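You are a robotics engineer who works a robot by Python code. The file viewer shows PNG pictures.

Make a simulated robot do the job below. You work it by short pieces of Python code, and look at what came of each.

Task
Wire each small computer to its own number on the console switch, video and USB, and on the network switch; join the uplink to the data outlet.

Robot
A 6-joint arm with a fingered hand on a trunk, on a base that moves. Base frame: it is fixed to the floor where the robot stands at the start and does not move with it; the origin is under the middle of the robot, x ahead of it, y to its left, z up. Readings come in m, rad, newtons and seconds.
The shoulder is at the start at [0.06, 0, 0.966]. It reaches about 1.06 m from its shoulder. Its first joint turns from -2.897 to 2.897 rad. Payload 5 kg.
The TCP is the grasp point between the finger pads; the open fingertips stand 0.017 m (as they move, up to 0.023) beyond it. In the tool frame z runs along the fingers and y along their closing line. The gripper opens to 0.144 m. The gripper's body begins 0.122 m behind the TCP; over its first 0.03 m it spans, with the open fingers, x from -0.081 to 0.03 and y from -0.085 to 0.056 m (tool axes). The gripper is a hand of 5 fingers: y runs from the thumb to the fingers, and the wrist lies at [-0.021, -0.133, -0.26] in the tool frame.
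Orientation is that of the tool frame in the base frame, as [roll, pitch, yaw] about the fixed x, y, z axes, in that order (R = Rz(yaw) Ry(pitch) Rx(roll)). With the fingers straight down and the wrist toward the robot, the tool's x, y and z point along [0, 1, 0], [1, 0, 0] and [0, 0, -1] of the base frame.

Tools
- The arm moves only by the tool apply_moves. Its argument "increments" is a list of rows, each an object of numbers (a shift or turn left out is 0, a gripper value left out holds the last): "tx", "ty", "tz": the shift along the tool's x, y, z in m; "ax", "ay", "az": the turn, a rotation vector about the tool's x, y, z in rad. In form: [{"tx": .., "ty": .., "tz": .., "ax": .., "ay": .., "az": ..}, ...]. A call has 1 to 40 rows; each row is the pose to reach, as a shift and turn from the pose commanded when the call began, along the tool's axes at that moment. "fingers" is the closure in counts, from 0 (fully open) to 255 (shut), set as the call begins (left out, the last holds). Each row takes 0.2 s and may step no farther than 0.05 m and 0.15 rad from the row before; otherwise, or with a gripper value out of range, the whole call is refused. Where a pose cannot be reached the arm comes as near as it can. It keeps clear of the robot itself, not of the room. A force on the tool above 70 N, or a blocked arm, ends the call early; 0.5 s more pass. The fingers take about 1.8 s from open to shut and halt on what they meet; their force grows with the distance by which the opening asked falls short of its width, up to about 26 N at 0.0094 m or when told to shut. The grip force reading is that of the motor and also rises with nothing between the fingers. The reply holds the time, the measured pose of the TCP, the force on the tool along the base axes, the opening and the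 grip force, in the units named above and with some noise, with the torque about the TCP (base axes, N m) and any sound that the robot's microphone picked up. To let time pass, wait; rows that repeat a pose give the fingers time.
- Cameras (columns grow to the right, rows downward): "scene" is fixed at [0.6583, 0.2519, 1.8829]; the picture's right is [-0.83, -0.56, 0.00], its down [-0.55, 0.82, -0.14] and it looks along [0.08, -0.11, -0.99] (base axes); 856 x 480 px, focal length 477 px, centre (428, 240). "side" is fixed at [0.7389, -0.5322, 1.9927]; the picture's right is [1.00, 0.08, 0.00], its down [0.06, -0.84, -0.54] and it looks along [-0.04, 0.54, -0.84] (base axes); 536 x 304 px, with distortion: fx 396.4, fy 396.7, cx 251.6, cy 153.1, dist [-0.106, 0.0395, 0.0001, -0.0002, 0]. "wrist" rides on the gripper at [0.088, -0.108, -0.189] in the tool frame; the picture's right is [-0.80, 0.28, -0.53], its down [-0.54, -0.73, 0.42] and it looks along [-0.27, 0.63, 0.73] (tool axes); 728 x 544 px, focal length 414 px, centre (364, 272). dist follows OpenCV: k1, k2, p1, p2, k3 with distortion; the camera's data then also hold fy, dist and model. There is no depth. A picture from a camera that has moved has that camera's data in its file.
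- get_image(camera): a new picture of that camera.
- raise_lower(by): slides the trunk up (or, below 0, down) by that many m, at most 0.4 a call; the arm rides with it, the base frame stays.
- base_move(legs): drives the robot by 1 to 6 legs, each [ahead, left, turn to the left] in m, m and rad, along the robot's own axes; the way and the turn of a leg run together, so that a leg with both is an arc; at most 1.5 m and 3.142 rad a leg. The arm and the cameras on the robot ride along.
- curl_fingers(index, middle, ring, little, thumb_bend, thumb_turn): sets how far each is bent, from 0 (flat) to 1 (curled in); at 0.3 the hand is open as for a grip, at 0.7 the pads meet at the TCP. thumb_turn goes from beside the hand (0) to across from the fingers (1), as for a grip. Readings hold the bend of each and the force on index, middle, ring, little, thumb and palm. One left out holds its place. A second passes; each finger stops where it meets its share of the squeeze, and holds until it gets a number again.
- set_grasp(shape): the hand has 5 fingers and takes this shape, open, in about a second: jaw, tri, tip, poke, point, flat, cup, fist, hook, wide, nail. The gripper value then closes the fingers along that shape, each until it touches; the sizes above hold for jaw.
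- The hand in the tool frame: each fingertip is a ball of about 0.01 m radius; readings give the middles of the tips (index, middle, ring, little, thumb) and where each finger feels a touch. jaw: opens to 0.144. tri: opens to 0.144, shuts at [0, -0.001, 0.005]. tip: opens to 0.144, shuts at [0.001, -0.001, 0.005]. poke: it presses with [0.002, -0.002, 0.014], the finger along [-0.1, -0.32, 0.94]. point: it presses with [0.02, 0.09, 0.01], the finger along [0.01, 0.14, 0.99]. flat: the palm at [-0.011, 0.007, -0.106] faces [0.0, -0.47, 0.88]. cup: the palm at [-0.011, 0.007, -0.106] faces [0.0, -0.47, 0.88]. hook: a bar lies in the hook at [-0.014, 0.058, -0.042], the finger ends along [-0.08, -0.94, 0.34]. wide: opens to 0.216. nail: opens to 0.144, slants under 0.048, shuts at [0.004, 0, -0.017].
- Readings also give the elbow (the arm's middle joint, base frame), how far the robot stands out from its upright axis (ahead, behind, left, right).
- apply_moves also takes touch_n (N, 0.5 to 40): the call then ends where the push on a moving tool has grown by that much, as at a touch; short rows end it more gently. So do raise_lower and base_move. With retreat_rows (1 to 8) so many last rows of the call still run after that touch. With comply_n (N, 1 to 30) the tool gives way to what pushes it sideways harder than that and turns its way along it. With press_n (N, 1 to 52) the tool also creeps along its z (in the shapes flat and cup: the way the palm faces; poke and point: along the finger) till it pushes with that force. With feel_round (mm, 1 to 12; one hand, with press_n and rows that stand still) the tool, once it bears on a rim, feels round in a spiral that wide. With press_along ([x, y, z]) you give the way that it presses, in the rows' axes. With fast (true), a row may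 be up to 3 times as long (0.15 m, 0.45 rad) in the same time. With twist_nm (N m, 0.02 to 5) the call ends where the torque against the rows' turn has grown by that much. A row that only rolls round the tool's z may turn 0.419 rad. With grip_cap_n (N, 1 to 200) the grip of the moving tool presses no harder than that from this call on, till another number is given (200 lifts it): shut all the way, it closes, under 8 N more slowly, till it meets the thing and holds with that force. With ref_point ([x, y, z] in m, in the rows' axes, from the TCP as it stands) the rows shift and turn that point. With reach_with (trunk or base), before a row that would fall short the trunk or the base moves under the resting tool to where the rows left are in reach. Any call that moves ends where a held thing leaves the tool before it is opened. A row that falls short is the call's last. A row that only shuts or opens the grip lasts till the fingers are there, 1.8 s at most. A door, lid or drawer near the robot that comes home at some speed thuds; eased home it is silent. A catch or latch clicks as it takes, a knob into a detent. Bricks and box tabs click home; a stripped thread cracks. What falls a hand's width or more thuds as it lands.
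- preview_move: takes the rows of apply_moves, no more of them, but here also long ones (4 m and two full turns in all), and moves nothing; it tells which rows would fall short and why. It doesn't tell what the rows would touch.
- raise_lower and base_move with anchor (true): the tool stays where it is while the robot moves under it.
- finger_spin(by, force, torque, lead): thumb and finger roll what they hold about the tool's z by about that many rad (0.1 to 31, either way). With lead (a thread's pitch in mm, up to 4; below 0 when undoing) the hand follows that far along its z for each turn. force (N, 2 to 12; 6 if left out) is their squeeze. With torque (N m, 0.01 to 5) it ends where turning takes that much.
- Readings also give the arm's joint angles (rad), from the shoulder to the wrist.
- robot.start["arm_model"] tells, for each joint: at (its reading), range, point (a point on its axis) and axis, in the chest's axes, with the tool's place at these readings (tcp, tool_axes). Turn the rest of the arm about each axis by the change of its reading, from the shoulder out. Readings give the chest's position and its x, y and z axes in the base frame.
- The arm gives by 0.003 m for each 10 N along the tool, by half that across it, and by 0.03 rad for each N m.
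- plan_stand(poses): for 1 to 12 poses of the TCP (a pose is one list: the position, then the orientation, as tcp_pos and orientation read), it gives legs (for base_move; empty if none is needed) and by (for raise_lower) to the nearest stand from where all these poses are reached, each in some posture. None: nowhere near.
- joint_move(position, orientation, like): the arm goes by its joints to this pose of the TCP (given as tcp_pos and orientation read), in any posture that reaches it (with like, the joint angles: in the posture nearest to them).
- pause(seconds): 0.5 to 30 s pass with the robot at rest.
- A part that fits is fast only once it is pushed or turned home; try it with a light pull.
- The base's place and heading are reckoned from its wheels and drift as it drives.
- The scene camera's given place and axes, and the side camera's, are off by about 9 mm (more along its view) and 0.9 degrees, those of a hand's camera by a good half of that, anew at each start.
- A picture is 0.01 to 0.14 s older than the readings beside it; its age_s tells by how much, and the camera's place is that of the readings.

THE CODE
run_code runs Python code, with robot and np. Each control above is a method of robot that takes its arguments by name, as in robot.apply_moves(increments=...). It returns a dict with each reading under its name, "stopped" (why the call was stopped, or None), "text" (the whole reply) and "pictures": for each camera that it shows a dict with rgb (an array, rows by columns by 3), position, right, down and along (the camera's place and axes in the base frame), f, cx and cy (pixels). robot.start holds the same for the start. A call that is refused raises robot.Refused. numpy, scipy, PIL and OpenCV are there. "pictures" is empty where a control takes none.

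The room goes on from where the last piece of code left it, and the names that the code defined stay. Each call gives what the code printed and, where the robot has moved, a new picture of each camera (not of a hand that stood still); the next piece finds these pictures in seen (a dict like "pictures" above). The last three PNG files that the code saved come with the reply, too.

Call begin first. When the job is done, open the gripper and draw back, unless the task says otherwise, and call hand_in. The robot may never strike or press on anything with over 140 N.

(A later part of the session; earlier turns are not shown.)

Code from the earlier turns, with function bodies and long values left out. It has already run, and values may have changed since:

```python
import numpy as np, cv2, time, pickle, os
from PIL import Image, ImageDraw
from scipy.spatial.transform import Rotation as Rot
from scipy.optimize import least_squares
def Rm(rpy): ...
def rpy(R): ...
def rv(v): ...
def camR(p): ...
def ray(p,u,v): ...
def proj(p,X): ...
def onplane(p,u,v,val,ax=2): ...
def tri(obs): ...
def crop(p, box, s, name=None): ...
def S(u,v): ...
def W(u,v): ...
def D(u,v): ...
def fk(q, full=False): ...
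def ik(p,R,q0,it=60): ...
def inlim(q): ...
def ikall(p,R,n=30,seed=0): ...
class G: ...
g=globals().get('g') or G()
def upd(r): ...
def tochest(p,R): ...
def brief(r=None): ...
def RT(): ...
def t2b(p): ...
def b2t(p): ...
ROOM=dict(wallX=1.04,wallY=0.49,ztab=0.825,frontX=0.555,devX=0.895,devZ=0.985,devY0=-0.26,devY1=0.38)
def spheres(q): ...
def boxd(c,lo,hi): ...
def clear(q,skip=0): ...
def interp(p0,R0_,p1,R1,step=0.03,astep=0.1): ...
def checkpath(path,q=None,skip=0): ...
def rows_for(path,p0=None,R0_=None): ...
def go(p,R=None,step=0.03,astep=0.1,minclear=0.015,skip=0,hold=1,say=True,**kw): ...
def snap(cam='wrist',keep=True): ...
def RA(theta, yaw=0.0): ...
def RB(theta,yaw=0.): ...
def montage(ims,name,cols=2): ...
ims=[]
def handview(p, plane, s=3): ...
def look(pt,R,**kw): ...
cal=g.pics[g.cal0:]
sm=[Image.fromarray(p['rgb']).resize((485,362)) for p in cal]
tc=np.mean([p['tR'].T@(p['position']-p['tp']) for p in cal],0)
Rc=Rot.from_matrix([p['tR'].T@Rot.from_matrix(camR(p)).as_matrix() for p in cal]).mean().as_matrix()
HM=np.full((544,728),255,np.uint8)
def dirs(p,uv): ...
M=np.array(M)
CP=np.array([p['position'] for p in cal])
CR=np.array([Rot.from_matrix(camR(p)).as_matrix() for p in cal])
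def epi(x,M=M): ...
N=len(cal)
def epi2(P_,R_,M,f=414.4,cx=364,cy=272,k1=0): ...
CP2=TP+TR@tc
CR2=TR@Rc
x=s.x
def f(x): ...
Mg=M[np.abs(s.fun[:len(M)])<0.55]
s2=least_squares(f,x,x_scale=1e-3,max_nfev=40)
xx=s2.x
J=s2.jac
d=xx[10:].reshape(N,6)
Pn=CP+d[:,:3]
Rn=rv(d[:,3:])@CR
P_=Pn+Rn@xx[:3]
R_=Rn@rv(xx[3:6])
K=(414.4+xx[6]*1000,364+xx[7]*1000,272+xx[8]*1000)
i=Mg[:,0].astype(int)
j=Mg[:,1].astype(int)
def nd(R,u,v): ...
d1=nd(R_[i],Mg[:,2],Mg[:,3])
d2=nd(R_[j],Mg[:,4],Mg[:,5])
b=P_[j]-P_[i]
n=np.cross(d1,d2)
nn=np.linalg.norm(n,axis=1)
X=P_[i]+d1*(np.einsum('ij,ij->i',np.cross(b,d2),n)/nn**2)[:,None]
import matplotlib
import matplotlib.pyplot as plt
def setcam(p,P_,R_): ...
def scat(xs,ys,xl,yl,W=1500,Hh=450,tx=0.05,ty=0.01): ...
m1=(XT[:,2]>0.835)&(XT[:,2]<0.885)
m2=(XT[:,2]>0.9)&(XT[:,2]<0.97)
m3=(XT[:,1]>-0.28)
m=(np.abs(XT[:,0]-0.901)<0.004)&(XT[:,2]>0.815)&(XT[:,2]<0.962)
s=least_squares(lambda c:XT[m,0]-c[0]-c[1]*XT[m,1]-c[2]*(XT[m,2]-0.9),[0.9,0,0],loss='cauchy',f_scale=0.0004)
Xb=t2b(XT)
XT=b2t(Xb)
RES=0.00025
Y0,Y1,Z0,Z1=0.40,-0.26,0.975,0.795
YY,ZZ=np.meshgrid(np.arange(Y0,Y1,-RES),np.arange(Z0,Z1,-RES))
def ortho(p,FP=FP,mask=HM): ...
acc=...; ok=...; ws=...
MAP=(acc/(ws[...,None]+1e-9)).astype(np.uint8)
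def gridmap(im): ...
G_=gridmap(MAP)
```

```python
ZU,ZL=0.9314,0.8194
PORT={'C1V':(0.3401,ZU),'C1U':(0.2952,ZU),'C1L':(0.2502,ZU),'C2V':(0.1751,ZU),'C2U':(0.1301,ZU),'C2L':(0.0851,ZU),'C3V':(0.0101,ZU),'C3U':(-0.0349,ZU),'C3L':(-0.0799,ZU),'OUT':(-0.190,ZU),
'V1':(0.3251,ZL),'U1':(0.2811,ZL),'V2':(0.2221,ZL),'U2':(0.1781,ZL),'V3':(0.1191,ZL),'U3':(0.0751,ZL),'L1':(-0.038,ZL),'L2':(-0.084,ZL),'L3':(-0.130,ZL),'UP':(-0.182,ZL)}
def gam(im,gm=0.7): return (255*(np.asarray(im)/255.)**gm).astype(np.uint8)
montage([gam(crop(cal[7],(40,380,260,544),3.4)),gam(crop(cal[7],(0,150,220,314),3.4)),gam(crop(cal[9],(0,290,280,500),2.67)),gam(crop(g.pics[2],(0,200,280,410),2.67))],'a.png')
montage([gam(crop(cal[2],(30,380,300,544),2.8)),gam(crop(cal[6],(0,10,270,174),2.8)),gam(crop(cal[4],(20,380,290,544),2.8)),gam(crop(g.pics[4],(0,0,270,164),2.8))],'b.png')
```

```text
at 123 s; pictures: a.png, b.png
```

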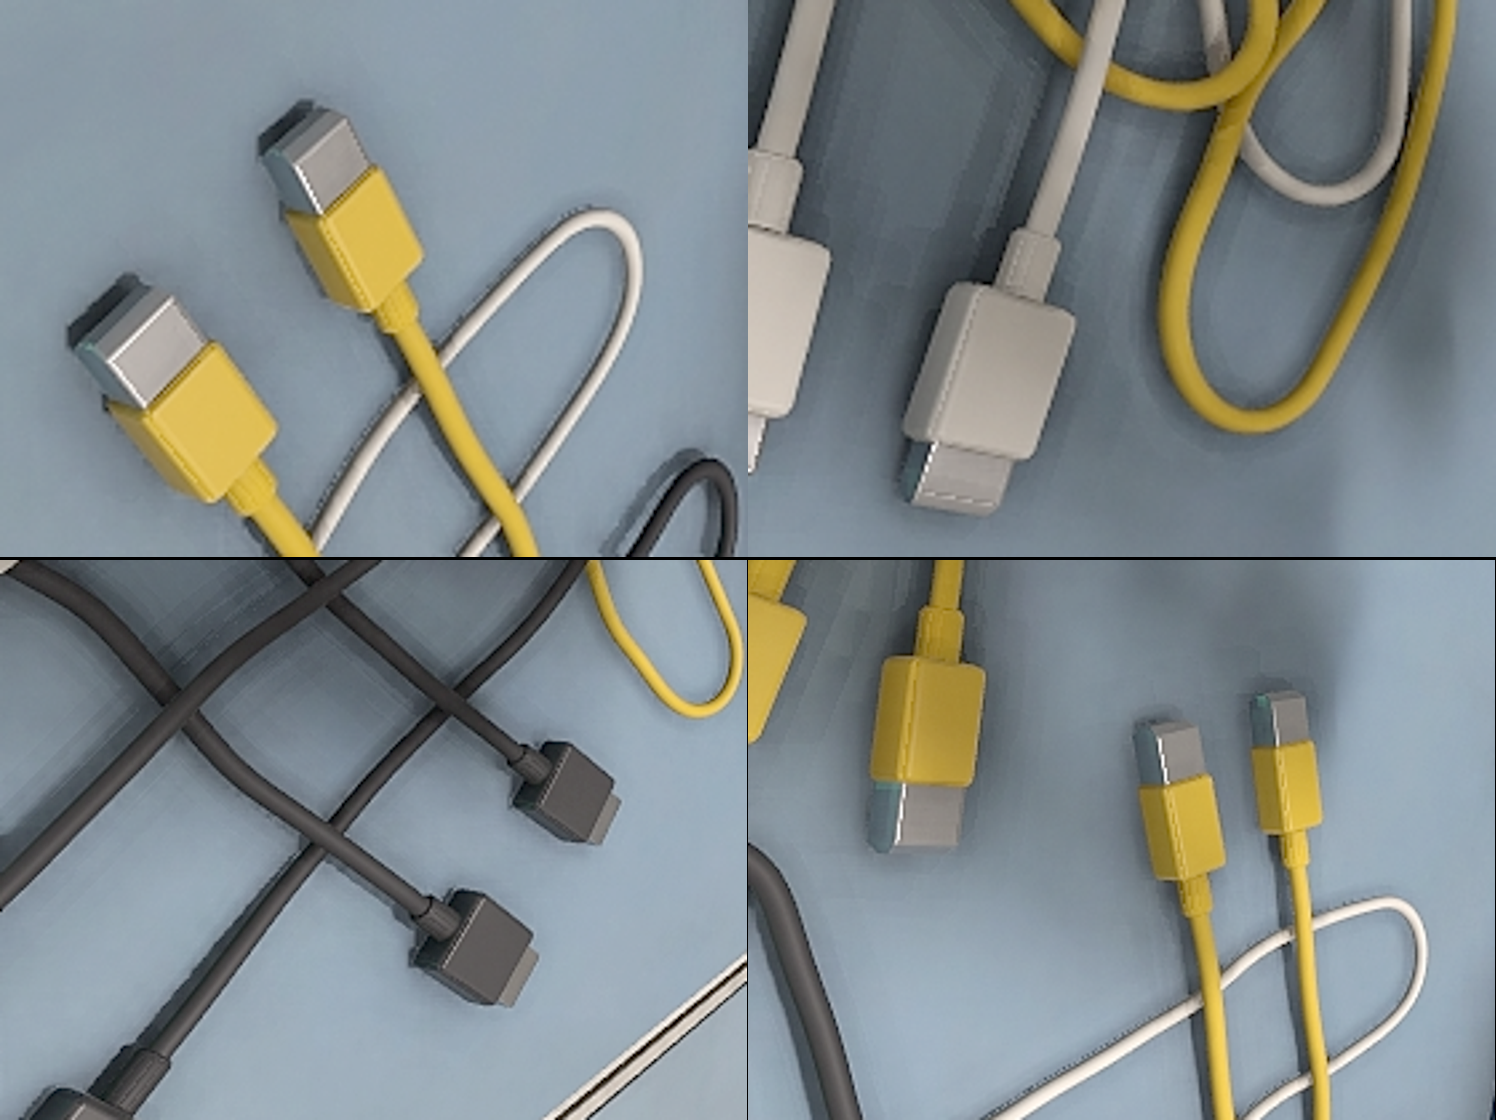

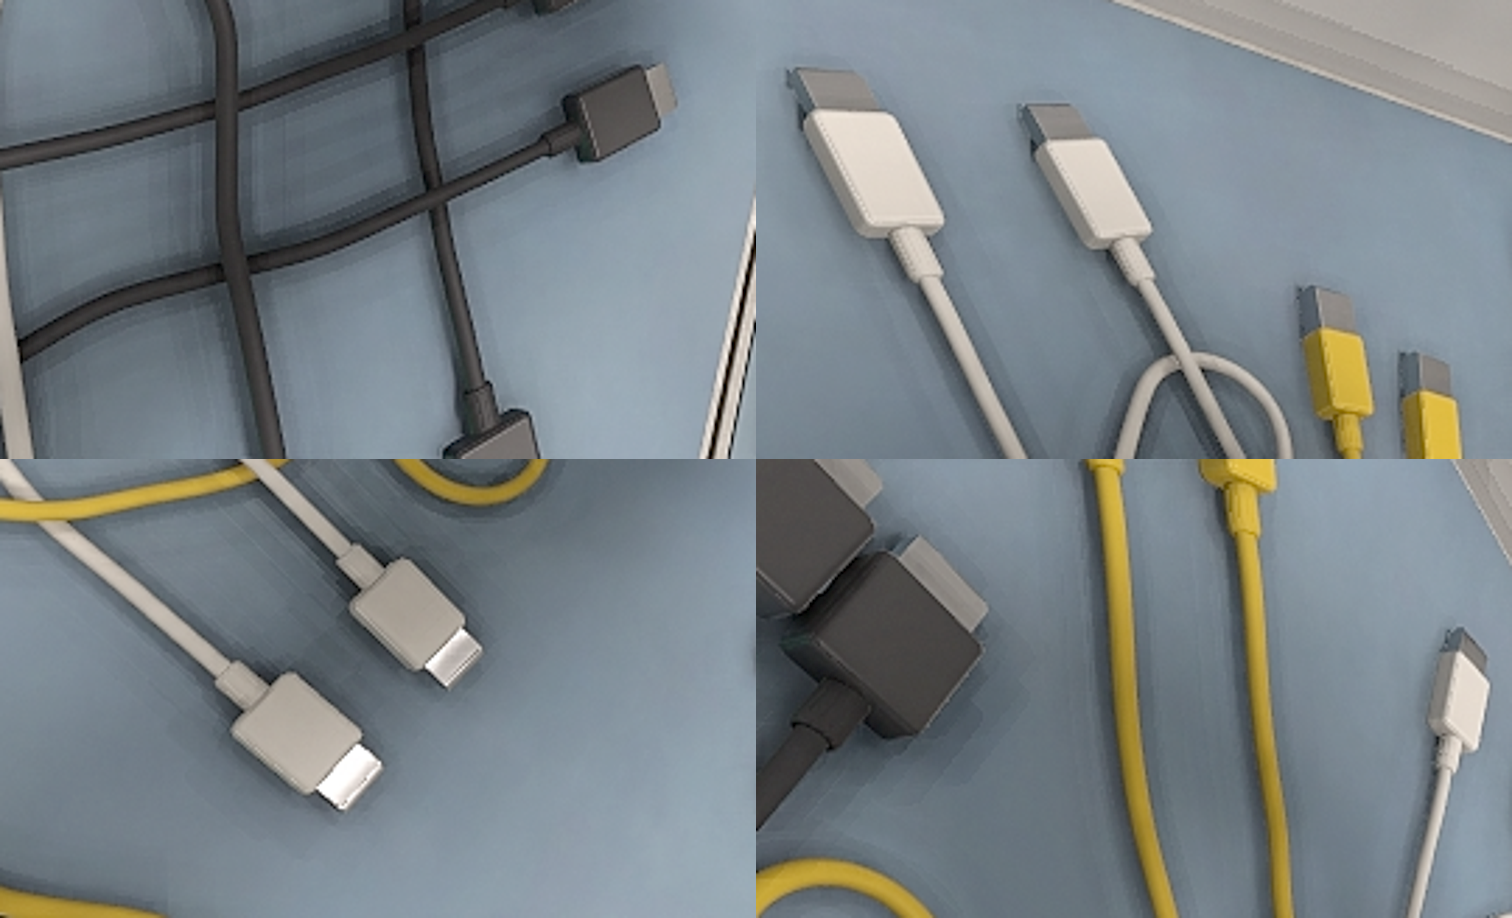

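```python
TRES=0.0005
def topgrid(z,X0=0.91,X1=0.55,Ya=0.48,Yb=-0.30,res=TRES):
    YY,XX=np.meshgrid(np.arange(Ya,Yb,-res),np.arange(X0,X1,-res)); return t2b(np.stack([XX,YY,np.full_like(XX,z)],-1))
def topmap(pics,z=0.809,X0=0.91,X1=0.55,Ya=0.48,Yb=-0.30,res=TRES,pw=10,tick=0.05):
    TP_=topgrid(z,X0,X1,Ya,Yb,res); acc=0;ws=0
    for p in pics:
        im,ok,v,dist=ortho(p,TP_,HM if p['cam']=='wrist' else np.full(p['rgb'].shape[:2],255,np.uint8)); w=ok*((-v[...,2]/dist)**2/dist)**pw
        acc=acc+im*w[...,None]; ws=ws+w
    im=gam(acc/(ws[...,None]+1e-30),0.8).copy()
    for y in np.arange(np.floor(Ya/tick)*tick,Yb,-tick):
        x=int(round((Ya-y)/res)); cv2.line(im,(x,0),(x,10),(255,0,0)); cv2.putText(im,'%.2f'%y,(x-18,24),0,0.45,(255,0,0))
        for x_ in np.arange(np.floor(X0/tick)*tick,X1,-tick): cv2.drawMarker(im,(x,int(round((X0-x_)/res))),(255,0,0),cv2.MARKER_CROSS,5)
    for x_ in np.arange(np.floor(X0/tick)*tick,X1,-tick):
        y=int(round((X0-x_)/res)); cv2.line(im,(0,y),(10,y),(255,0,0)); cv2.putText(im,'%.2f'%x_,(12,y+4),0,0.45,(255,0,0))
    return im
Image.fromarray(topmap(cal)).save('a.png')
```

```text
at 123 s; pictures: a.png
```

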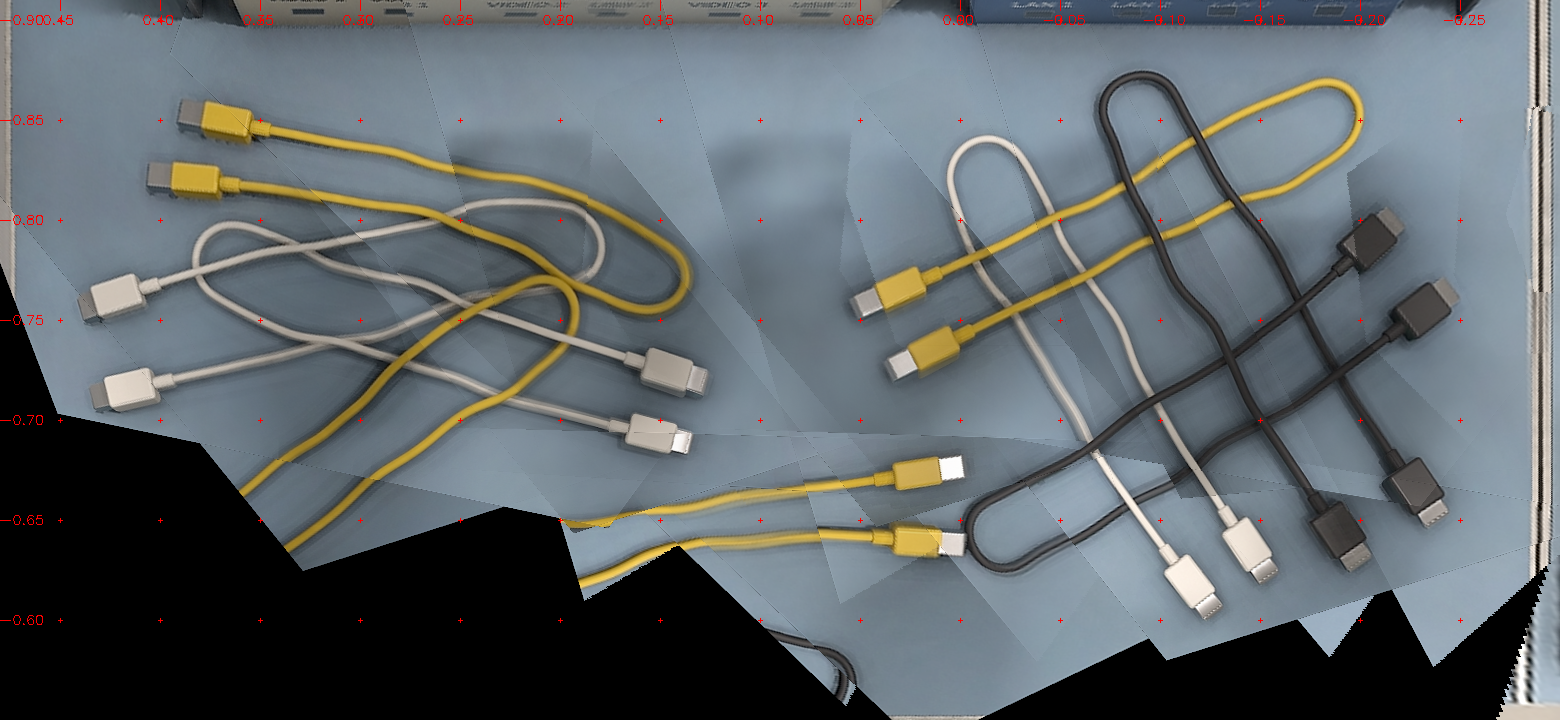

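```python
lib4 = r'''
from scipy.ndimage import map_coordinates, gaussian_filter
# dims: body L,W,H ; nose L,W,H ; relief L, D   (origin: middle of the body's front face, +x to the nose)
if not hasattr(g,'DIM'): g.DIM={'Y':np.array([24,14,11,12,11.7,8,9,6.5])*1e-3,'W':np.array([23,16,8,10,12,4.5,9,5.5])*1e-3,'K':np.array([23,20,11,8,14,4.5,9,7])*1e-3}
def boxes(D): return [(np.array([-D[0],-D[1]/2,-D[2]/2]),np.array([0,D[1]/2,D[2]/2])),(np.array([0,-D[4]/2,-D[5]/2]),np.array([D[3],D[4]/2,D[5]/2]))]
def edge_samples(D,n=7):
    # list of (box, axis, s1, s2, t)
    out=[]
    for b in (0,1):
        for ax in range(3):
            for s1 in (0,1):
                for s2 in (0,1):
                    lo,hi=boxes(D)[b]; L=hi[ax]-lo[ax]; m=max(2,int(L/0.0015)); mg=min(0.3,0.0018/L)
                    for t in np.linspace(mg,1-mg,m): out.append((b,ax,s1,s2,t))
    return out
def sample_pts(D,E):
    B=boxes(D); X=np.zeros((len(E),3)); T=np.zeros((len(E),3))
    for k,(b,ax,s1,s2,t) in enumerate(E):
        lo,hi=B[b]; o=[a for a in range(3) if a!=ax]
        X[k,ax]=lo[ax]+t*(hi[ax]-lo[ax]); X[k,o[0]]=(lo,hi)[s1][o[0]]; X[k,o[1]]=(lo,hi)[s2][o[1]]; T[k,ax]=1
        if b==1 and X[k,0]>D[3]-1e-6:
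            if ax==1: X[k,2]-=np.sign(X[k,2])*CH
            if ax==2: X[k,1]-=np.sign(X[k,1])*CH
    return X,T
CH=0.0004
def hitbox(X,C,lo,hi):
    d=C-X
    with np.errstate(all='ignore'):
        t0=(lo-X)/d; t1=(hi-X)/d
    a=np.minimum(t0,t1).max(1); b=np.maximum(t0,t1).min(1); return (b>np.maximum(a,0))&(a<1)
def hitcaps(X,C,a,b,r):
    m=np.zeros(len(X),bool); d=C-X; L=np.linalg.norm(d,axis=1); d=d/L[:,None]
    for t in np.linspace(0,1,max(2,int(np.linalg.norm(b-a)/r*3))):
        c=a+(b-a)*t; s=np.clip(np.einsum('ij,ij->i',c-X,d),0,L); m|=np.linalg.norm(X+d*s[:,None]-c,axis=1)<r
    return m
def visible(D,X,C,occ=()):
    v=np.ones(len(X),bool)
    for lo,hi in boxes(D): v&=~hitbox(X,C,lo+0.00045,hi-0.00045)
    v&=~hitcaps(X,C,np.array([-D[0]-0.002,0,0]),np.array([-D[0]-D[6],0,0]),D[7]/2+0.0005)
    for a,b,r in occ: v&=~hitcaps(X,C,a,b,r)
    return v
def silh(D,E,X,C):
    out=np.zeros(len(E),bool)
    for k,(b,ax,s1,s2,t) in enumerate(E):
        o=[a for a in range(3) if a!=ax]; d=C-X[k]
        out[k]=((2*s1-1)*d[o[0]]>0)!=((2*s2-1)*d[o[1]]>0)
    return out
def feat(p):
    if 'ft' not in p:
        a=p['rgb'].astype(np.float32)/255; lab=cv2.cvtColor(a,cv2.COLOR_RGB2Lab); lab[...,1:]*=1.5
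        p['ft']=np.stack([gaussian_filter(lab[...,c],0.5) for c in range(3)])
    return p['ft']
def search(p,uv,nrm,rng):
    s=np.arange(-rng-0.5,rng+0.51,0.25); tn=np.c_[-nrm[:,1],nrm[:,0]]; ft=feat(p); pr=0
    for o in (-0.7,0,0.7):
        q=uv[:,None]+s[None,:,None]*nrm[:,None]+o*tn[:,None]
        pr=pr+np.stack([map_coordinates(ft[c],[q[...,1],q[...,0]],order=1,mode='nearest') for c in range(3)],-1)/3
    gm=np.linalg.norm(pr[:,4:]-pr[:,:-4],axis=-1); s=s[2:-2]
    w=gm*np.exp(-0.5*(s/(0.8*rng))**2); pk=np.zeros_like(gm,bool); pk[:,1:-1]=(gm[:,1:-1]>=gm[:,:-2])&(gm[:,1:-1]>gm[:,2:])
    w=w*pk; k=np.clip(w.argmax(1),1,len(s)-2); i=np.arange(len(k)); a,b,c=gm[i,k-1],gm[i,k],gm[i,k+1]
    off=s[k]+0.25*np.clip(0.5*(a-c)/(a-2*b+c-1e-9),-1,1)
    return off,np.where(w.max(1)>0,b,0)
def fitplug(pics,typ,pos,R,freeD=False,prior=None,rngs=(5,4,3,2,1.5,1.5),occ=(),usemask=True,inner=0.4):
    D=g.DIM[typ].copy(); E=edge_samples(D); pos=np.array(pos,float); R=np.array(R); p0,R0_=pos.copy(),R.copy()
    for rng in rngs:
        X,T=sample_pts(D,E); obs=[]
        for p in pics:
            C=R.T@(p['position']-pos); v=visible(D,X,C,[(R.T@(a-pos),R.T@(b-pos),r) for a,b,r in occ])
            Xw=X@R.T+pos; uv=proj(p,Xw); t=proj(p,Xw+0.0005*T@R.T)-uv; t/=np.linalg.norm(t,axis=1,keepdims=True)+1e-9; n=np.c_[-t[:,1],t[:,0]]
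            h,w_=p['rgb'].shape[:2]; v&=(uv[:,0]>3)&(uv[:,0]<w_-4)&(uv[:,1]>3)&(uv[:,1]<h-4)&((Xw-p['position'])@p['along']>0.02)
            if usemask and p['cam']=='wrist': v[v]=HM[uv[v,1].astype(int),uv[v,0].astype(int)]>0
            if v.sum()<8: continue
            off,st=search(p,uv[v],n[v],rng); w=np.clip(st/12,0,1)*(st>2.5)*np.where(silh(D,E,X,C)[v],1,inner)
            obs.append((p,np.where(v)[0],uv[v]+off[:,None]*n[v],n[v],w))
        def res(x):
            Dn=D.copy()
            if freeD: Dn[:6]+=x[6:]
            Xn=(sample_pts(Dn,E)[0] if freeD else X); Rn=R@rv(x[3:6]*50); pn=pos+x[:3]; Xw=Xn@Rn.T+pn; out=[]
            for p,idx,tg,n,w in obs:
                e=((proj(p,Xw[idx])-tg)*n).sum(1); c=max(0.4,rng*0.25); out.append(w*np.sign(e)*c*np.sqrt(np.log1p((e/c)**2)))
            out.append(prior(pn,Rn) if prior else np.r_[(pn-p0)/0.01,Rot.from_matrix(R0_.T@Rn).as_rotvec()/0.3])
            return np.concatenate(out)
        s=least_squares(res,np.zeros(12 if freeD else 6),x_scale=1e-3,diff_step=None,max_nfev=15,method='lm')
        pos=pos+s.x[:3]; R=R@rv(s.x[3:6]*50)
        if freeD: D[:6]+=s.x[6:]
    try: sd=np.sqrt(np.diag(np.linalg.inv(s.jac.T@s.jac)))*0.6
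    except Exception: sd=np.ones(6)
    return dict(pos=pos,R=R,D=D,typ=typ,n=len(obs),rms=float(np.sqrt(np.mean(s.fun**2))),sd=sd,pics=[o[0] for o in obs])
def overlay(p,f,size=400,half=0.032,extra=(),gm=0.7,col=(255,0,0)):
    D=f['D']; c=f['pos']+f['R']@np.array([-0.005,0,0]); uv=proj(p,c); hw=half*p['f']/np.linalg.norm(c-p['position']); s=size/(2*hw)
    A=np.array([[s,0,size/2-s*uv[0]],[0,s,size/2-s*uv[1]]]); im=gam(cv2.warpAffine(p['rgb'],A,(size,size),flags=cv2.INTER_CUBIC),gm).copy()
    E=edge_samples(D); X,T=sample_pts(D,E); v=visible(D,X,f['R'].T@(p['position']-f['pos']))
    for q in proj(p,X[v]@f['R'].T+f['pos']): cv2.circle(im,tuple(int(round(a*16)) for a in A@np.r_[q,1]),18,col,-1,cv2.LINE_AA,4)
    for q in extra: cv2.circle(im,tuple(int(round(a*16)) for a in A@np.r_[proj(p,q),1]),20,(0,255,0),-1,cv2.LINE_AA,4)
    return im
def flat(X,Y,yaw,typ): return t2b((X,Y,ROOM['ztab']+g.DIM[typ][2]/2)),RT()@rv([0,0,yaw])
def desc(f):
    Rt=RT().T@f['R']; e=Rot.from_matrix(Rt).as_euler('ZYX',degrees=True)
    return '%s pos %s yaw/pitch/roll %s n %d rms %.2f sd %s'%(f['typ'],b2t(f['pos']),e.round(1),f['n'],f['rms'],(f['sd'][:3]*1000).round(2))
'''
open('lib4.py','w').write(lib4); exec(lib4)
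def frompx(a,b,typ):  # shoulder px, rear px in the 0.5 mm top map
    A=np.array([0.91-a[1]*TRES,0.48-a[0]*TRES]); B=np.array([0.91-b[1]*TRES,0.48-b[0]*TRES]); d=A-B
    return flat(A[0],A[1],np.arctan2(d[1],d[0]),typ)
init={'Y1a':((878,297),(923,280)),'Y1b':((912,360),(956,339)),'W2a':((689,377),(644,365)),'W2b':((672,438),(628,428)),'K2a':((1383,228),(1349,256)),'K2b':((1437,297),(1400,322))}
FT={}
for k,(a,b) in init.items():
    pos,R=frompx(a,b,k[0]); pics=[p for p in cal if np.linalg.norm(p['position']-pos)<0.31]
    f=fitplug(pics,k[0],pos,R,rngs=(5,4,3)); f=fitplug(pics,k[0],f['pos'],f['R'],freeD=True,rngs=(3,2,1.5,1.5)); FT[k]=f
    print(k,desc(f),(f['D']*1000).round(1))
ims=[]
for k in ('Y1b','W2a','K2a'):
    f=FT[k]; ps=sorted(f['pics'],key=lambda p:np.linalg.norm(p['position']-f['pos']))[:4]; ims+=[overlay(p,f) for p in ps]
montage(ims,'a.png',4)
```

```text
Y1a Y pos [0.7608 0.0409 0.807 ] yaw/pitch/roll [114.2   0.3  -3.9] n 2 rms 0.16 sd [0.16 0.09 0.2 ] [23.4 13.1  9.3 12.9 12.1  7.   9.   6.5]
Y1b Y pos [0.7306 0.0235 0.8067] yaw/pitch/roll [117.    1.   -1.8] n 3 rms 0.20 sd [0.08 0.07 0.13] [23.  13.4  8.8 13.5 11.2  5.7  9.   6.5]
W2a W pos [0.7212 0.1357 0.8073] yaw/pitch/roll [-104.9    6.1   -7.1] n 2 rms 0.18 sd [0.15 0.08 0.24] [23.1 16.1  6.   9.1 12.9  2.7  9.   5.5]
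Traceback (most recent call last):
  File "code23", line 110, in <module>
    f=fitplug(pics,k[0],pos,R,rngs=(5,4,3)); f=fitplug(pics,k[0],f['pos'],f['R'],freeD=True,rngs=(3,2,1.5,1.5)); FT[k]=f
                                               ~~~~~~~^^^^^^^^^^^^^^^^^^^^^^^^^^^^^^^^^^^^^^^^^^^^^^^^^^^^^^^^^
ValueError: Method 'lm' doesn't work when the number of residuals is less than the number of variables.
at 123 s; pictures: none, as the robot has not moved
```

```python
lib5 = r'''
def mid(Ra,Rb): return Ra@rv(0.5*Rot.from_matrix(Ra.T@Rb).as_rotvec())
def snap(cam='wrist',keep=True):
    p=robot.get_image(camera=cam)['pictures'][cam]
    p['tp']=g.p.copy(); p['tR']=g.R.copy(); p['cam']=cam; p['q']=g.q.copy(); p['tips']=np.array(g.r['fingertips']); p['w']=g.r['width']
    if cam=='wrist':
        cp=np.array(p['position']); cr=Rot.from_matrix(camR(p)).as_matrix(); p['raw']=(cp,cr)
        Pn=0.5*(cp+g.p+g.R@g.tc); Rn=mid(cr,g.R@g.Rc)
        setcam(p,Pn+Rn@g.dct,Rn@g.dcr)
    elif cam in getattr(g,'fixed',{}): p.update(g.fixed[cam])
    if keep: p['id']=len(g.pics); g.pics.append(p)
    return p
def toolof(p):
    R=camR(p)@g.RcT.T; return p['position']-R@g.tcT,R
def toolcam(p):
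    q={k:p[k] for k in ('rgb','f','cx','cy','cam')}; q['position']=g.tcT.copy(); q['right'],q['down'],q['along']=g.RcT.T; return q
def patches():
    out=[]
    for k,(y,z) in PORT.items():
        out.append((y,z+0.0135,0.017,0.0062)); out.append((y,z,0.012,0.0075))
    for yc,z,offs in ((0.2952,0.9588,(-0.028,0,0.028)),(0.1301,0.9588,(-0.028,0,0.028)),(-0.0349,0.9588,(-0.028,0,0.028)),(-0.19,0.9588,(-0.02,0.02)),(0.2,0.847,(-0.042,-0.014,0.014,0.042)),(-0.11,0.847,(-0.042,-0.014,0.014,0.042))):
        for o in offs: out.append((yc+o,z,0.014,0.005))
    return out
MAPG=cv2.cvtColor(MAP,cv2.COLOR_RGB2GRAY).astype(np.float32)
def locate(p,say=True,srch=0.005,sp=0.0008,sr=0.0015):
    P0=p['position'].copy(); R0_=camR(p).copy(); gr=cv2.cvtColor(p['rgb'],cv2.COLOR_RGB2GRAY).astype(np.float32); info=None
    for it in range(2):
        XS=[];UV=[]; m=int(srch/RES) if it==0 else 8
        for y,z,hy,hz in patches():
            cx,cy=int(round((Y0-y)/RES)),int(round((Z0-z)/RES)); a,b=int(hy/RES),int(hz/RES)
            yy,zz=np.meshgrid(Y0-RES*np.arange(cx-a-m,cx+a+m+1),Z0-RES*np.arange(cy-b-m,cy+b+m+1)); W_=t2b(np.stack([np.full_like(yy,0.9),yy,zz],-1))
            c=W_[b+m,a+m]; v=c-p['position']; dist=np.linalg.norm(v)
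            if v@p['along']<0.05 or v@RT()[:,0]/dist<0.14: continue
            uv=proj(p,W_).astype(np.float32); inn=uv[m:-m,m:-m]
            if inn.min()<1 or inn[...,0].max()>726 or inn[...,1].max()>542: continue
            if (HM[inn[...,1].astype(int),inn[...,0].astype(int)]==0).mean()>0.05: continue
            im=cv2.remap(gr,uv[...,0],uv[...,1],cv2.INTER_CUBIC,borderMode=cv2.BORDER_REPLICATE)
            # blur the map as the picture is blurred
            Jm=np.array([(uv[b+m,a+m+4]-uv[b+m,a+m-4])/8,(uv[b+m+4,a+m]-uv[b+m-4,a+m])/8]).T; Cv=np.linalg.inv(Jm.T@Jm)*0.3
            w_,V=np.linalg.eigh(Cv); Cv=V@np.diag(np.maximum(w_-2.0,0.3))@V.T
            k=np.stack(np.meshgrid(np.arange(-18,19),np.arange(-18,19)),-1); ker=np.exp(-0.5*np.einsum('abi,ij,abj->ab',k,np.linalg.inv(Cv),k)); ker/=ker.sum()
            T=cv2.filter2D(MAPG[max(0,cy-b-18):cy+b+19,cx-a-18:cx+a+19],-1,ker.astype(np.float32))[cy-b-max(0,cy-b-18):,18:][:2*b+1,:2*a+1]
            cc=cv2.matchTemplate(im,T,cv2.TM_CCOEFF_NORMED); j,i=np.unravel_index(cc.argmax(),cc.shape)
            if cc.max()<0.68 or min(i,j)==0 or max(i,j)==2*m: continue
            gx=(cc[j,i+1]-cc[j,i-1])/2; gy=(cc[j+1,i]-cc[j-1,i])/2
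            Hs=np.array([[cc[j,i+1]+cc[j,i-1]-2*cc[j,i],(cc[j+1,i+1]+cc[j-1,i-1]-cc[j+1,i-1]-cc[j-1,i+1])/4],[0,cc[j+1,i]+cc[j-1,i]-2*cc[j,i]]]); Hs[1,0]=Hs[0,1]
            dd=np.clip(-np.linalg.solve(Hs-1e-7*np.eye(2),[gx,gy]),-1,1); di,dj=i+dd[0]-m,j+dd[1]-m
            XS.append(c); UV.append(proj(p,c+RT()@np.array([0,-di*RES,-dj*RES])))
        if len(XS)<3: 
            if say: print('locate: too few',len(XS))
            return info
        XS=np.array(XS);UV=np.array(UV)
        def res(x):
            setcam(p,P0+x[:3],rv(x[3:])@R0_); e=(proj(p,XS)-UV).ravel(); c=0.6
            return np.r_[np.sign(e)*c*np.sqrt(np.log1p((e/c)**2))/0.25,x[:3]/sp,x[3:]/sr]
        s=least_squares(res,np.zeros(6),x_scale=1e-3); res(s.x); e=np.linalg.norm(proj(p,XS)-UV,axis=1)
        info=(len(XS),round(float(np.median(e)),2),(s.x*1000).round(1))
    p['loc']=info
    if say: print('locate',info)
    return info
def look(pt,R,loc=True,**kw):
    go(t2b(pt),R,say=False,**kw); upd(robot.pause(seconds=0.5)); p=snap()
    if loc: locate(p)
    return p
def campose(C,T,roll_ref):
    # tool pose that puts the camera at C (bench frame), with T at image direction given by a point left of the fingers
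    pass
'''
open('lib5.py','w').write(lib5); exec(lib5)
for k in (3,7,12,16,20,21):
    p=dict(cal[k]); cp,cr=p['raw']; setcam(p,cp+cr@g.dct,cr@g.dcr); locate(p); print('   vs BA',((toolof(p)[0]-toolof(cal[k])[0])*1000).round(2), 'raw',((cp+cr@g.dct-cr@g.dcr@g.RcT.T@g.tcT-toolof(cal[k])[0])*1000).round(2))
```

```text
locate (24, 0.1, array([ 0.4,  0.9, -0.7, -0.2, -0.9,  0.6]))
   vs BA [ 0.28 -0.03  0.04] raw [-0.36 -1.    0.58]
locate (30, 0.08, array([ 0.3,  0.4, -0. ,  0.3, -0.3,  0.1]))
   vs BA [0.19 0.05 0.09] raw [-0.11 -0.44  0.07]
locate (44, 0.06, array([ 0.3, -0.2, -1.1, -0.4,  0.2,  0.3]))
   vs BA [ 0.05  0.09 -0.16] raw [-0.28  0.19  0.99]
locate (38, 0.12, array([-1.1,  0.4, -1. ,  1. , -0.3, -1.2]))
   vs BA [ 0.32  0.05 -0.49] raw [ 1.46 -0.51  0.63]
locate (31, 0.19, array([ 0.4, -0.5,  0.8,  1.1, -0.6,  0.4]))
   vs BA [ 0.23  0.01 -0.49] raw [-0.35  0.23 -1.21]
locate (39, 0.18, array([-1.5,  0.1, -0.3,  1. , -0.3,  1.3]))
   vs BA [ 0.2   0.05 -0.35] raw [ 1.53 -0.28  0.04]
at 123 s; pictures: none, as the robot has not moved
```

```python
def aim(T,R,uv=(170,280),ztcp=0.86):
    d=R@g.RcT@np.array([(uv[0]-364)/414.7,(uv[1]-272)/414.7,1]); off=R@g.tcT; T=t2b(T)
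    s=(T[2]-(ztcp+off[2]))/d[2]; return b2t(T-s*d-off)
def RV(yaw,roll=0.5,th=0.0): return RA(th,yaw)@rv([roll,0,0])
print((RV(1.0).T@[0,0,-1]))
go(t2b((0.75,0.1,0.93)),RA(0.2,0.9),say=False)
VW={}
for k,T in (('W2b',(0.693,0.15,0.807)),('Y1b',(0.735,0.018,0.807)),('K2a',(0.79,-0.205,0.807))):
    VW[k]=[]
    for R,z in [(RV(0.6),0.85),(RV(1.8,0.3),0.85),(RB(0.35,-1.2),0.85),(RB(0.55,-0.5),0.86),(RB(0.5,0.2),0.86)]:
        pt=aim(T,R,ztcp=z)
        try: VW[k].append(look(pt,R,minclear=0.025))
        except RuntimeError as e: print(k,pt,e)
    go(g.p+[0,0,0.05],say=False); go(t2b((0.72,T[1]-0.05,0.93)),RA(0.1,1.5),say=False)
sm=[Image.fromarray(p['rgb']).resize((364,272)) for k in VW for p in VW[k]]
montage(sm,'a.png',5)
```

```text
[0.     0.4794 0.8776]
locate: too few 0
locate (9, 0.05, array([ 0.6, -0.1, -0.2,  0.4, -0.4, -0.2]))
locate (17, 0.06, array([-0.3, -0.5,  0.1,  0.2,  0.3, -0.2]))
locate (7, 0.08, array([ 0.3,  0. , -0.4, -0.6,  0. , -0.2]))
locate (4, 0.11, array([ 0.2,  0.4, -0.8, -0.5,  0.2,  0.2]))
locate: too few 0
locate (8, 0.1, array([ 0.2,  0.5, -0.7, -1.6,  0. ,  0.7]))
locate (4, 0.07, array([ 0.1,  0. , -0. , -0.2, -0. ,  0. ]))
locate (21, 0.14, array([-0.4,  0.5, -0.3, -1.5,  0.2,  1.1]))
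locate: too few 0
K2a [ 0.7142 -0.2791  0.85  ] path not ok {'q': array([ 0.4955,  0.4995,  0.    ,  1.4526, -0.4204,  1.2473,  0.1565]), 'err': 0.0, 'lim': 0.549, 'jump': 0.092, 'clear': (np.float64(-0.0347), 'hand(0.018, 0.047, -0.118)', 'card')}
K2a [ 0.8233 -0.3043  0.85  ] path not ok {'q': array([ 0.4906,  0.7834,  0.    ,  1.0086, -0.1064,  1.2956, -1.1753]), 'err': 0.0, 'lim': 0.575, 'jump': 0.15, 'clear': (np.float64(-0.0455), 'hand(-0.068, 0.016, -0.067)', 'card')}
K2a [ 0.8361 -0.286   0.85  ] path not ok {'q': array([ 0.4649,  0.4694,  0.    ,  1.6029,  0.4895,  0.5451, -1.5776]), 'err': 0.0, 'lim': 0.548, 'jump': 0.138, 'clear': (np.float64(-0.0032), 'hand(-0.062, -0.012, -0.07)', 'card')}
K2a [ 0.8735 -0.2306  0.86  ] path not ok {'q': array([ 0.482 ,  0.5511,  0.    ,  1.4998,  0.7224,  0.942 , -2.5987]), 'err': 0.0, 'lim': 0.403, 'jump': 0.195, 'clear': (np.float64(-0.0153), 'hand(-0.068, 0.016, -0.067)', 'dev')}
K2a [ 0.8714 -0.1729  0.86  ] path not ok {'q': array([ 0.4655,  0.8369,  0.    ,  1.0148,  0.2608,  1.7414, -3.1175]), 'err': 0.0, 'lim': -0.115, 'jump': 0.23, 'clear': (np.float64(-0.0093), 'w', 'card')}
Traceback (most recent call last):
  File "code25", line 15, in <module>
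    go(g.p+[0,0,0.05],say=False); go(t2b((0.72,T[1]-0.05,0.93)),RA(0.1,1.5),say=False)
                                  ~~^^^^^^^^^^^^^^^^^^^^^^^^^^^^^^^^^^^^^^^^^^^^^^^^^^
RuntimeError: path not ok {'q': array([ 0.6004,  0.1822,  0.    ,  1.7815,  0.3756,  0.8505, -1.0866]), 'err': 0.0, 'lim': 0.606, 'jump': 0.108, 'clear': (np.float64(0.0049), 'hand(-0.07, 0.027, -0.124)', 'card')}
at 166 s; pictures: scene, wrist, side
```

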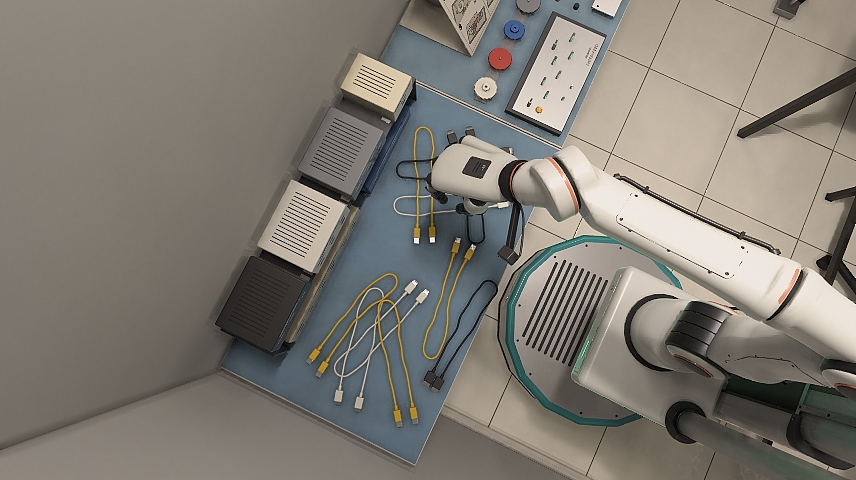

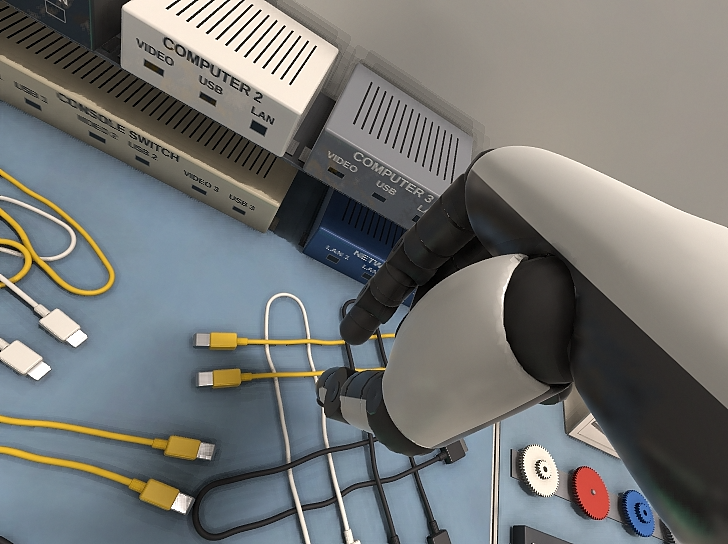

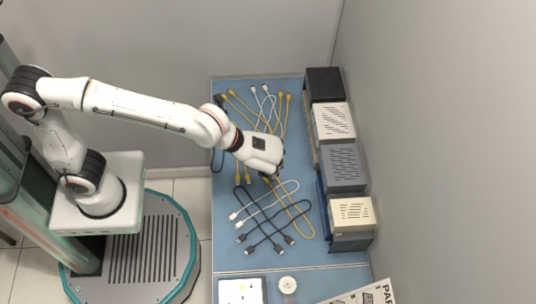

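```python
for k,T in (('K1a',(0.643,-0.19,0.807)),('K3',(0.60,0.30,0.807))):
    VW[k]=[]
    lst=[(RV(1.8,0.3),0.87),(RB(0.5,-0.6),0.86),(RB(0.5,0.1),0.86),(RB(0.3,0.5),0.86)] if k=='K1a' else [(RV(1.0),0.87),(RV(1.8,0.3),0.86),(RB(0.35,-1.0),0.86),(RB(0.45,-0.2),0.86)]
    for R,z in lst:
        pt=aim(T,R,ztcp=z)
        try: VW[k].append(look(pt,R,minclear=0.025))
        except RuntimeError as e: print(k,pt,e)
    go(g.p+[0,0,0.05],say=False); go(t2b((0.68,0.05,0.95)),RA(0.1,1.5),say=False)
sm=[Image.fromarray(p['rgb']).resize((364,272)) for k in VW for p in VW[k]]
montage(sm,'a.png',5)
allp=[p for p in g.pics[g.cal0:] if p['cam']=='wrist']
Image.fromarray(topmap(allp)).save('b.png')
```

```text
K1a [ 0.6738 -0.2914  0.87  ] path not ok {'q': array([ 0.5993,  0.3554,  0.    ,  1.6237,  0.0131,  1.1117, -1.2925]), 'err': 0.0, 'lim': 0.616, 'jump': 0.137, 'clear': (np.float64(-0.0044), 'hand(-0.07, 0.027, -0.124)', 'card')}
locate (11, 0.17, array([ 0.2, -0. , -0.1,  0.6,  0.2, -0.4]))
K1a [ 0.7272 -0.1661  0.86  ] path not ok {'q': array([ 0.5717,  0.4077,  0.    ,  1.7033,  0.3939,  1.5135, -3.2198]), 'err': 0.0, 'lim': -0.218, 'jump': 0.09, 'clear': (np.float64(0.0441), 'hand(0, -0.018, 0.004)', 'table')}
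K1a [ 0.7197 -0.1407  0.86  ] path not ok {'q': array([ 0.4515,  0.5898,  0.    ,  1.3818, -0.0675,  1.9535, -3.3772]), 'err': 0.0, 'lim': -0.375, 'jump': 0.09, 'clear': (np.float64(0.0276), 'j6', 'card')}
locate: too few 0
locate (10, 0.1, array([ 0.1,  0.2, -0.4, -0.3,  0.5,  0.4]))
locate (9, 0.08, array([ 0.6, -0.2, -0.4,  0.5,  0.2,  0.4]))
locate (4, 0.1, array([-0.3, -0.1, -0.2, -0.3,  0.3,  0. ]))
at 190 s; pictures: scene, wrist, side, a.png, b.png
```

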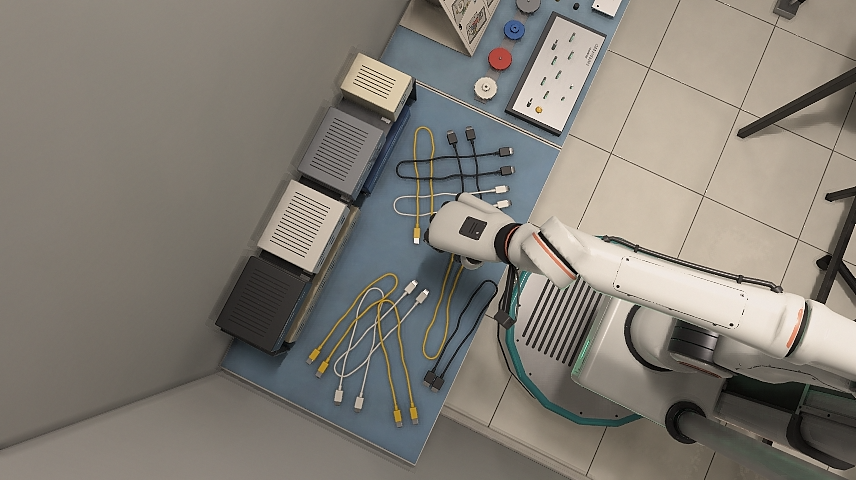

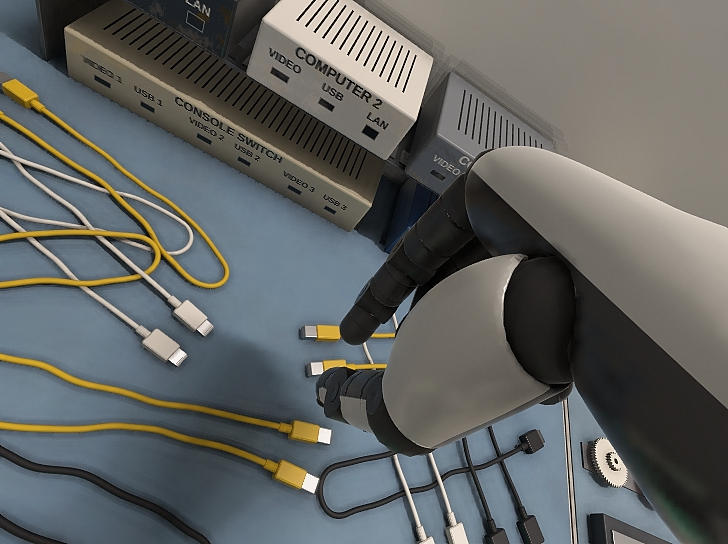

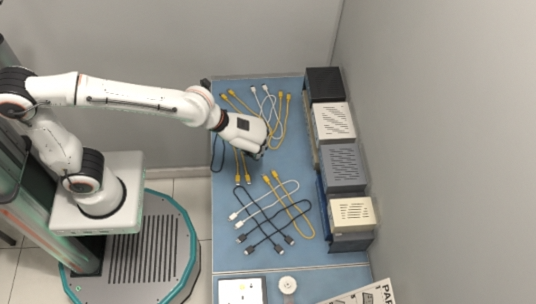

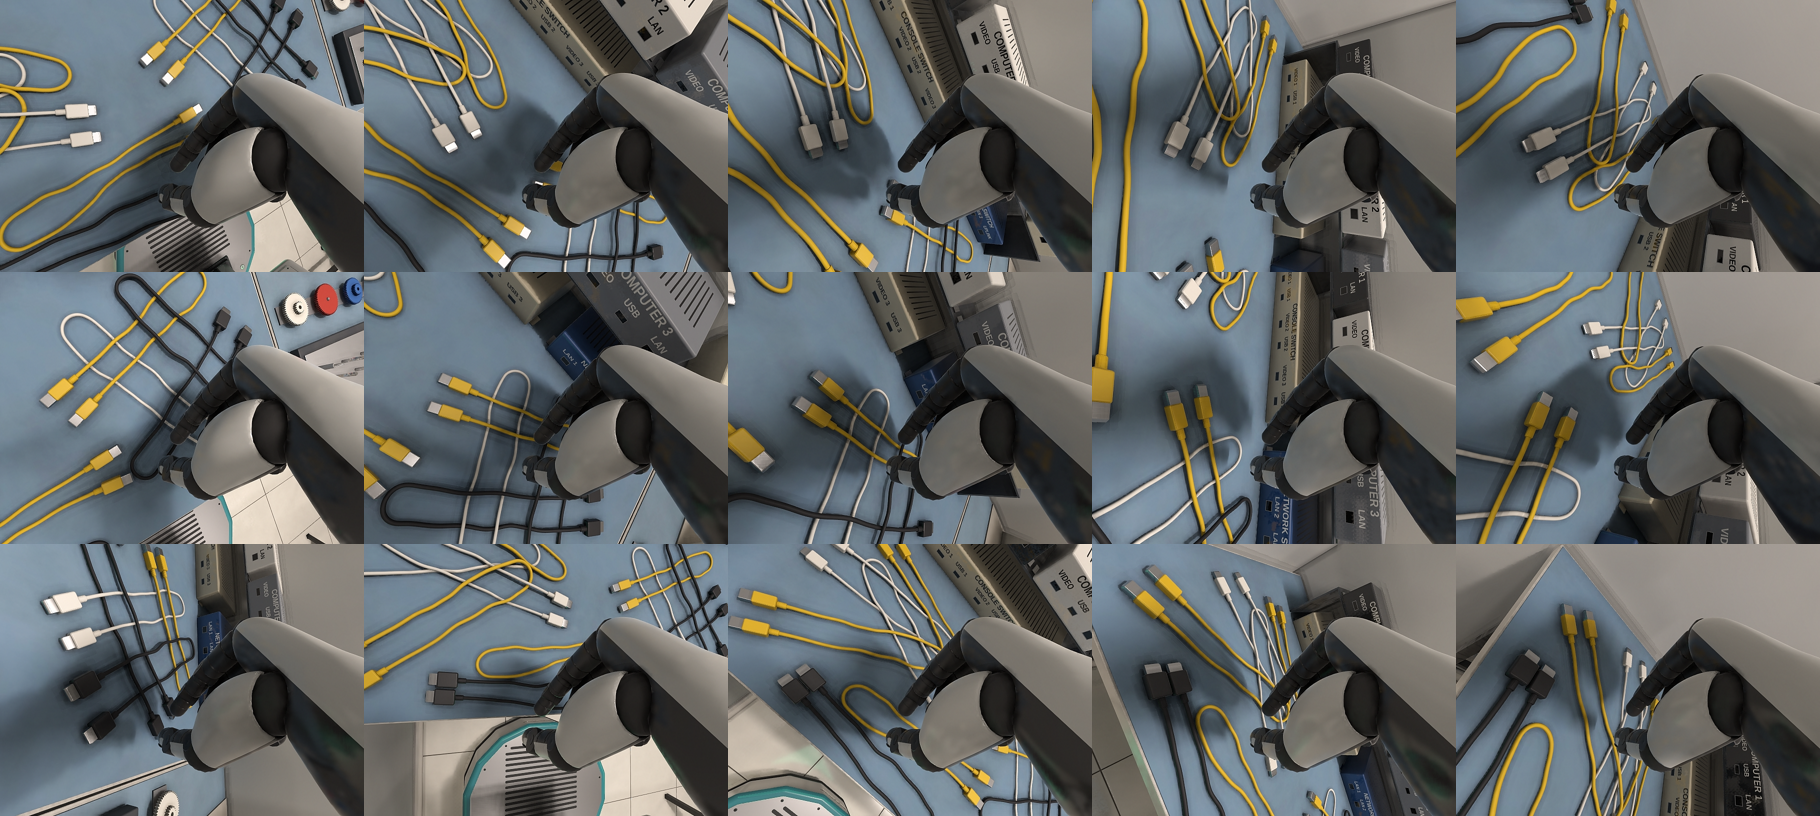

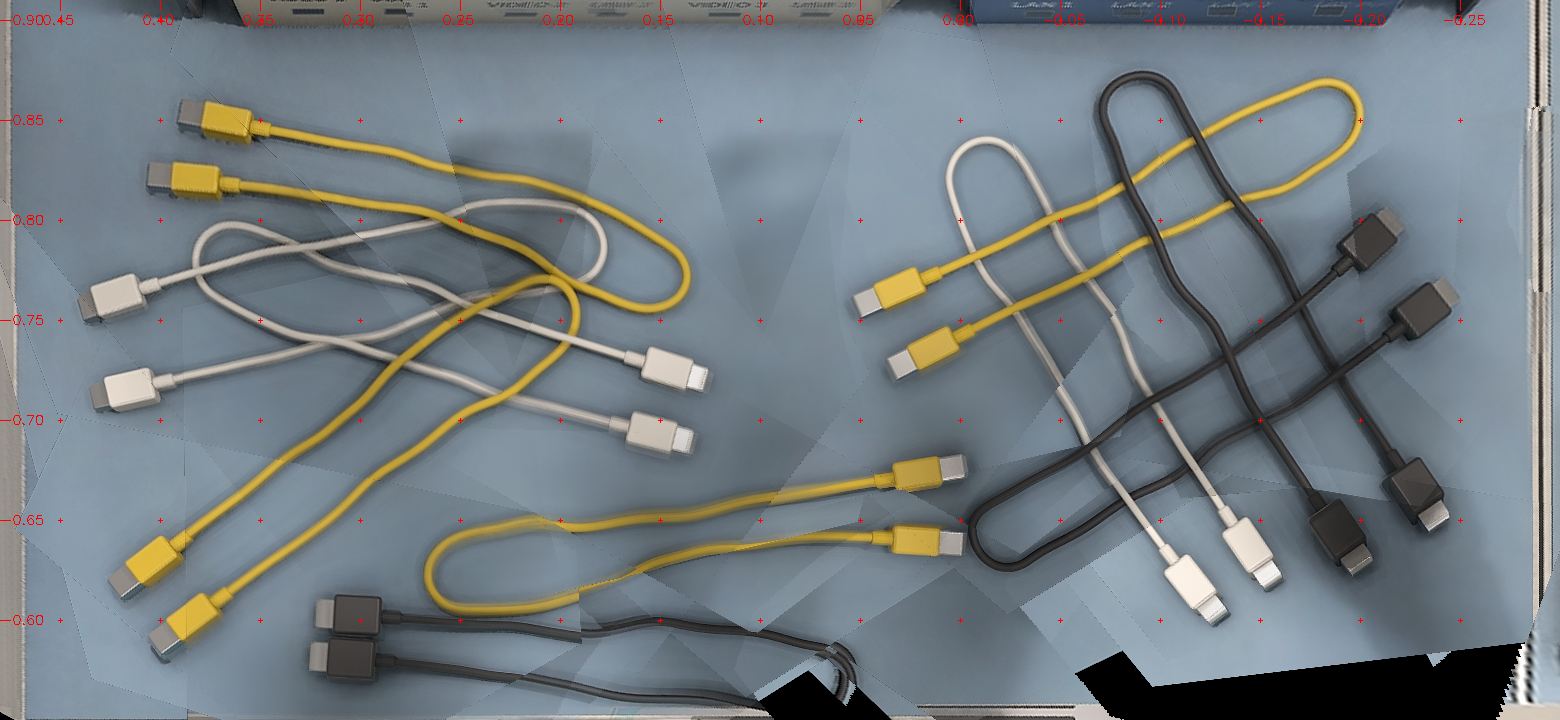

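```python
init.update({'Y2a':((941,470),(894,477)),'Y2b':((941,542),(894,540)),'K1a':((1424,507),(1404,465)),'K1b':((1349,550),(1328,510)),'K3a':((335,613),(380,616)),'K3b':((329,658),(375,661)),
 'W1a':((1200,597),(1178,558)),'W1b':((1259,562),(1237,522)),'Y3a':((205,117),(251,126)),'Y3b':((173,178),(220,182)),'W3a':((96,302),(141,288)),'W3b':((109,394),(155,384)),'Y4a':((135,572),(172,545)),'Y4b':((176,631),(213,603))})
g.DIM['Y'][:6]=np.array([23.5,13.8,9.5,12.5,11.7,8])*1e-3
def near(pos,pics,d=0.27,n=8):
    out=[]
    for p in pics:
        uv=proj(p,pos); v=pos-p['position']
        if v@p['along']>0.03 and 15<uv[0]<710 and 15<uv[1]<529 and HM[int(uv[1]),int(uv[0])]>0 and np.linalg.norm(v)<d: out.append((np.linalg.norm(v),p))
    return [p for _,p in sorted(out,key=lambda a:a[0])[:n]]
for k in ('Y1a','Y1b','Y2a','Y2b','W2a','W2b','W1a','K1a','K1b','K3a','K3b'):
    pos,R=frompx(*init[k],k[0]); pics=near(pos,[p for p in allp if p.get('loc') or p['id']<g.cal0+22],0.3)
    if len(pics)<2: print(k,'few'); continue
    f=fitplug(pics,k[0],pos,R,rngs=(5,4,3)); f=fitplug(pics,k[0],f['pos'],f['R'],freeD=True,rngs=(3,2,1.5,1.5)); FT[k]=f
    print(k,desc(f),(f['D']*1000).round(1))
ims=[]
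for k in ('Y1b','W2b','K3b'):
    f=FT[k]; ims+=[overlay(p,f,size=480,half=0.025) for p in (f['pics']*2)[:4]]
montage(ims,'a.png',4)
```

```text
Y1a Y pos [0.7613 0.0408 0.8061] yaw/pitch/roll [113.9   1.8  -2.8] n 5 rms 0.18 sd [0.08 0.05 0.13] [23.4 13.4  8.9 13.  11.3  8.8  9.   6.5]
Y1b Y pos [0.7307 0.0237 0.8063] yaw/pitch/roll [116.    3.3  -1.4] n 5 rms 0.19 sd [0.06 0.04 0.14] [23.1 13.6  8.6 13.2 11.5  8.3  9.   6.5]
Y2a Y pos [0.6752 0.0098 0.8062] yaw/pitch/roll [-81.3  -0.5  -0.8] n 4 rms 0.25 sd [0.04 0.06 0.19] [23.3 13.4  8.8 10.9 10.2  8.4  9.   6.5]
Y2b Y pos [0.6389 0.0107 0.8052] yaw/pitch/roll [-94.1   3.4  -2.1] n 2 rms 0.16 sd [0.06 0.06 0.31] [22.6 13.8 10.3 11.5 11.  11.2  9.   6.5]
W2a W pos [0.7227 0.1356 0.8046] yaw/pitch/roll [-105.8    5.7    0.8] n 6 rms 0.21 sd [0.06 0.05 0.09] [23.4 15.5  6.2  9.2 10.8  6.1  9.   5.5]
W2b W pos [0.6914 0.1431 0.8043] yaw/pitch/roll [-104.     0.8    1.1] n 4 rms 0.21 sd [0.06 0.05 0.13] [23.3 15.5  6.2  8.6 11.4  4.8  9.   5.5]
W1a few
K1a few
K1b few
K3a K pos [0.6038 0.314  0.8041] yaw/pitch/roll [87.  -7.6 -8.5] n 3 rms 0.17 sd [0.1  0.07 0.28] [22.7 20.5 10.2  8.7 14.1  4.   9.   7. ]
K3b K pos [0.5826 0.3169 0.8059] yaw/pitch/roll [86.5 -7.1  2.4] n 3 rms 0.18 sd [0.08 0.07 0.2 ] [23.8 20.5  6.2  8.7 14.5  0.3  9.   7. ]
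at 190 s; pictures: a.png
```

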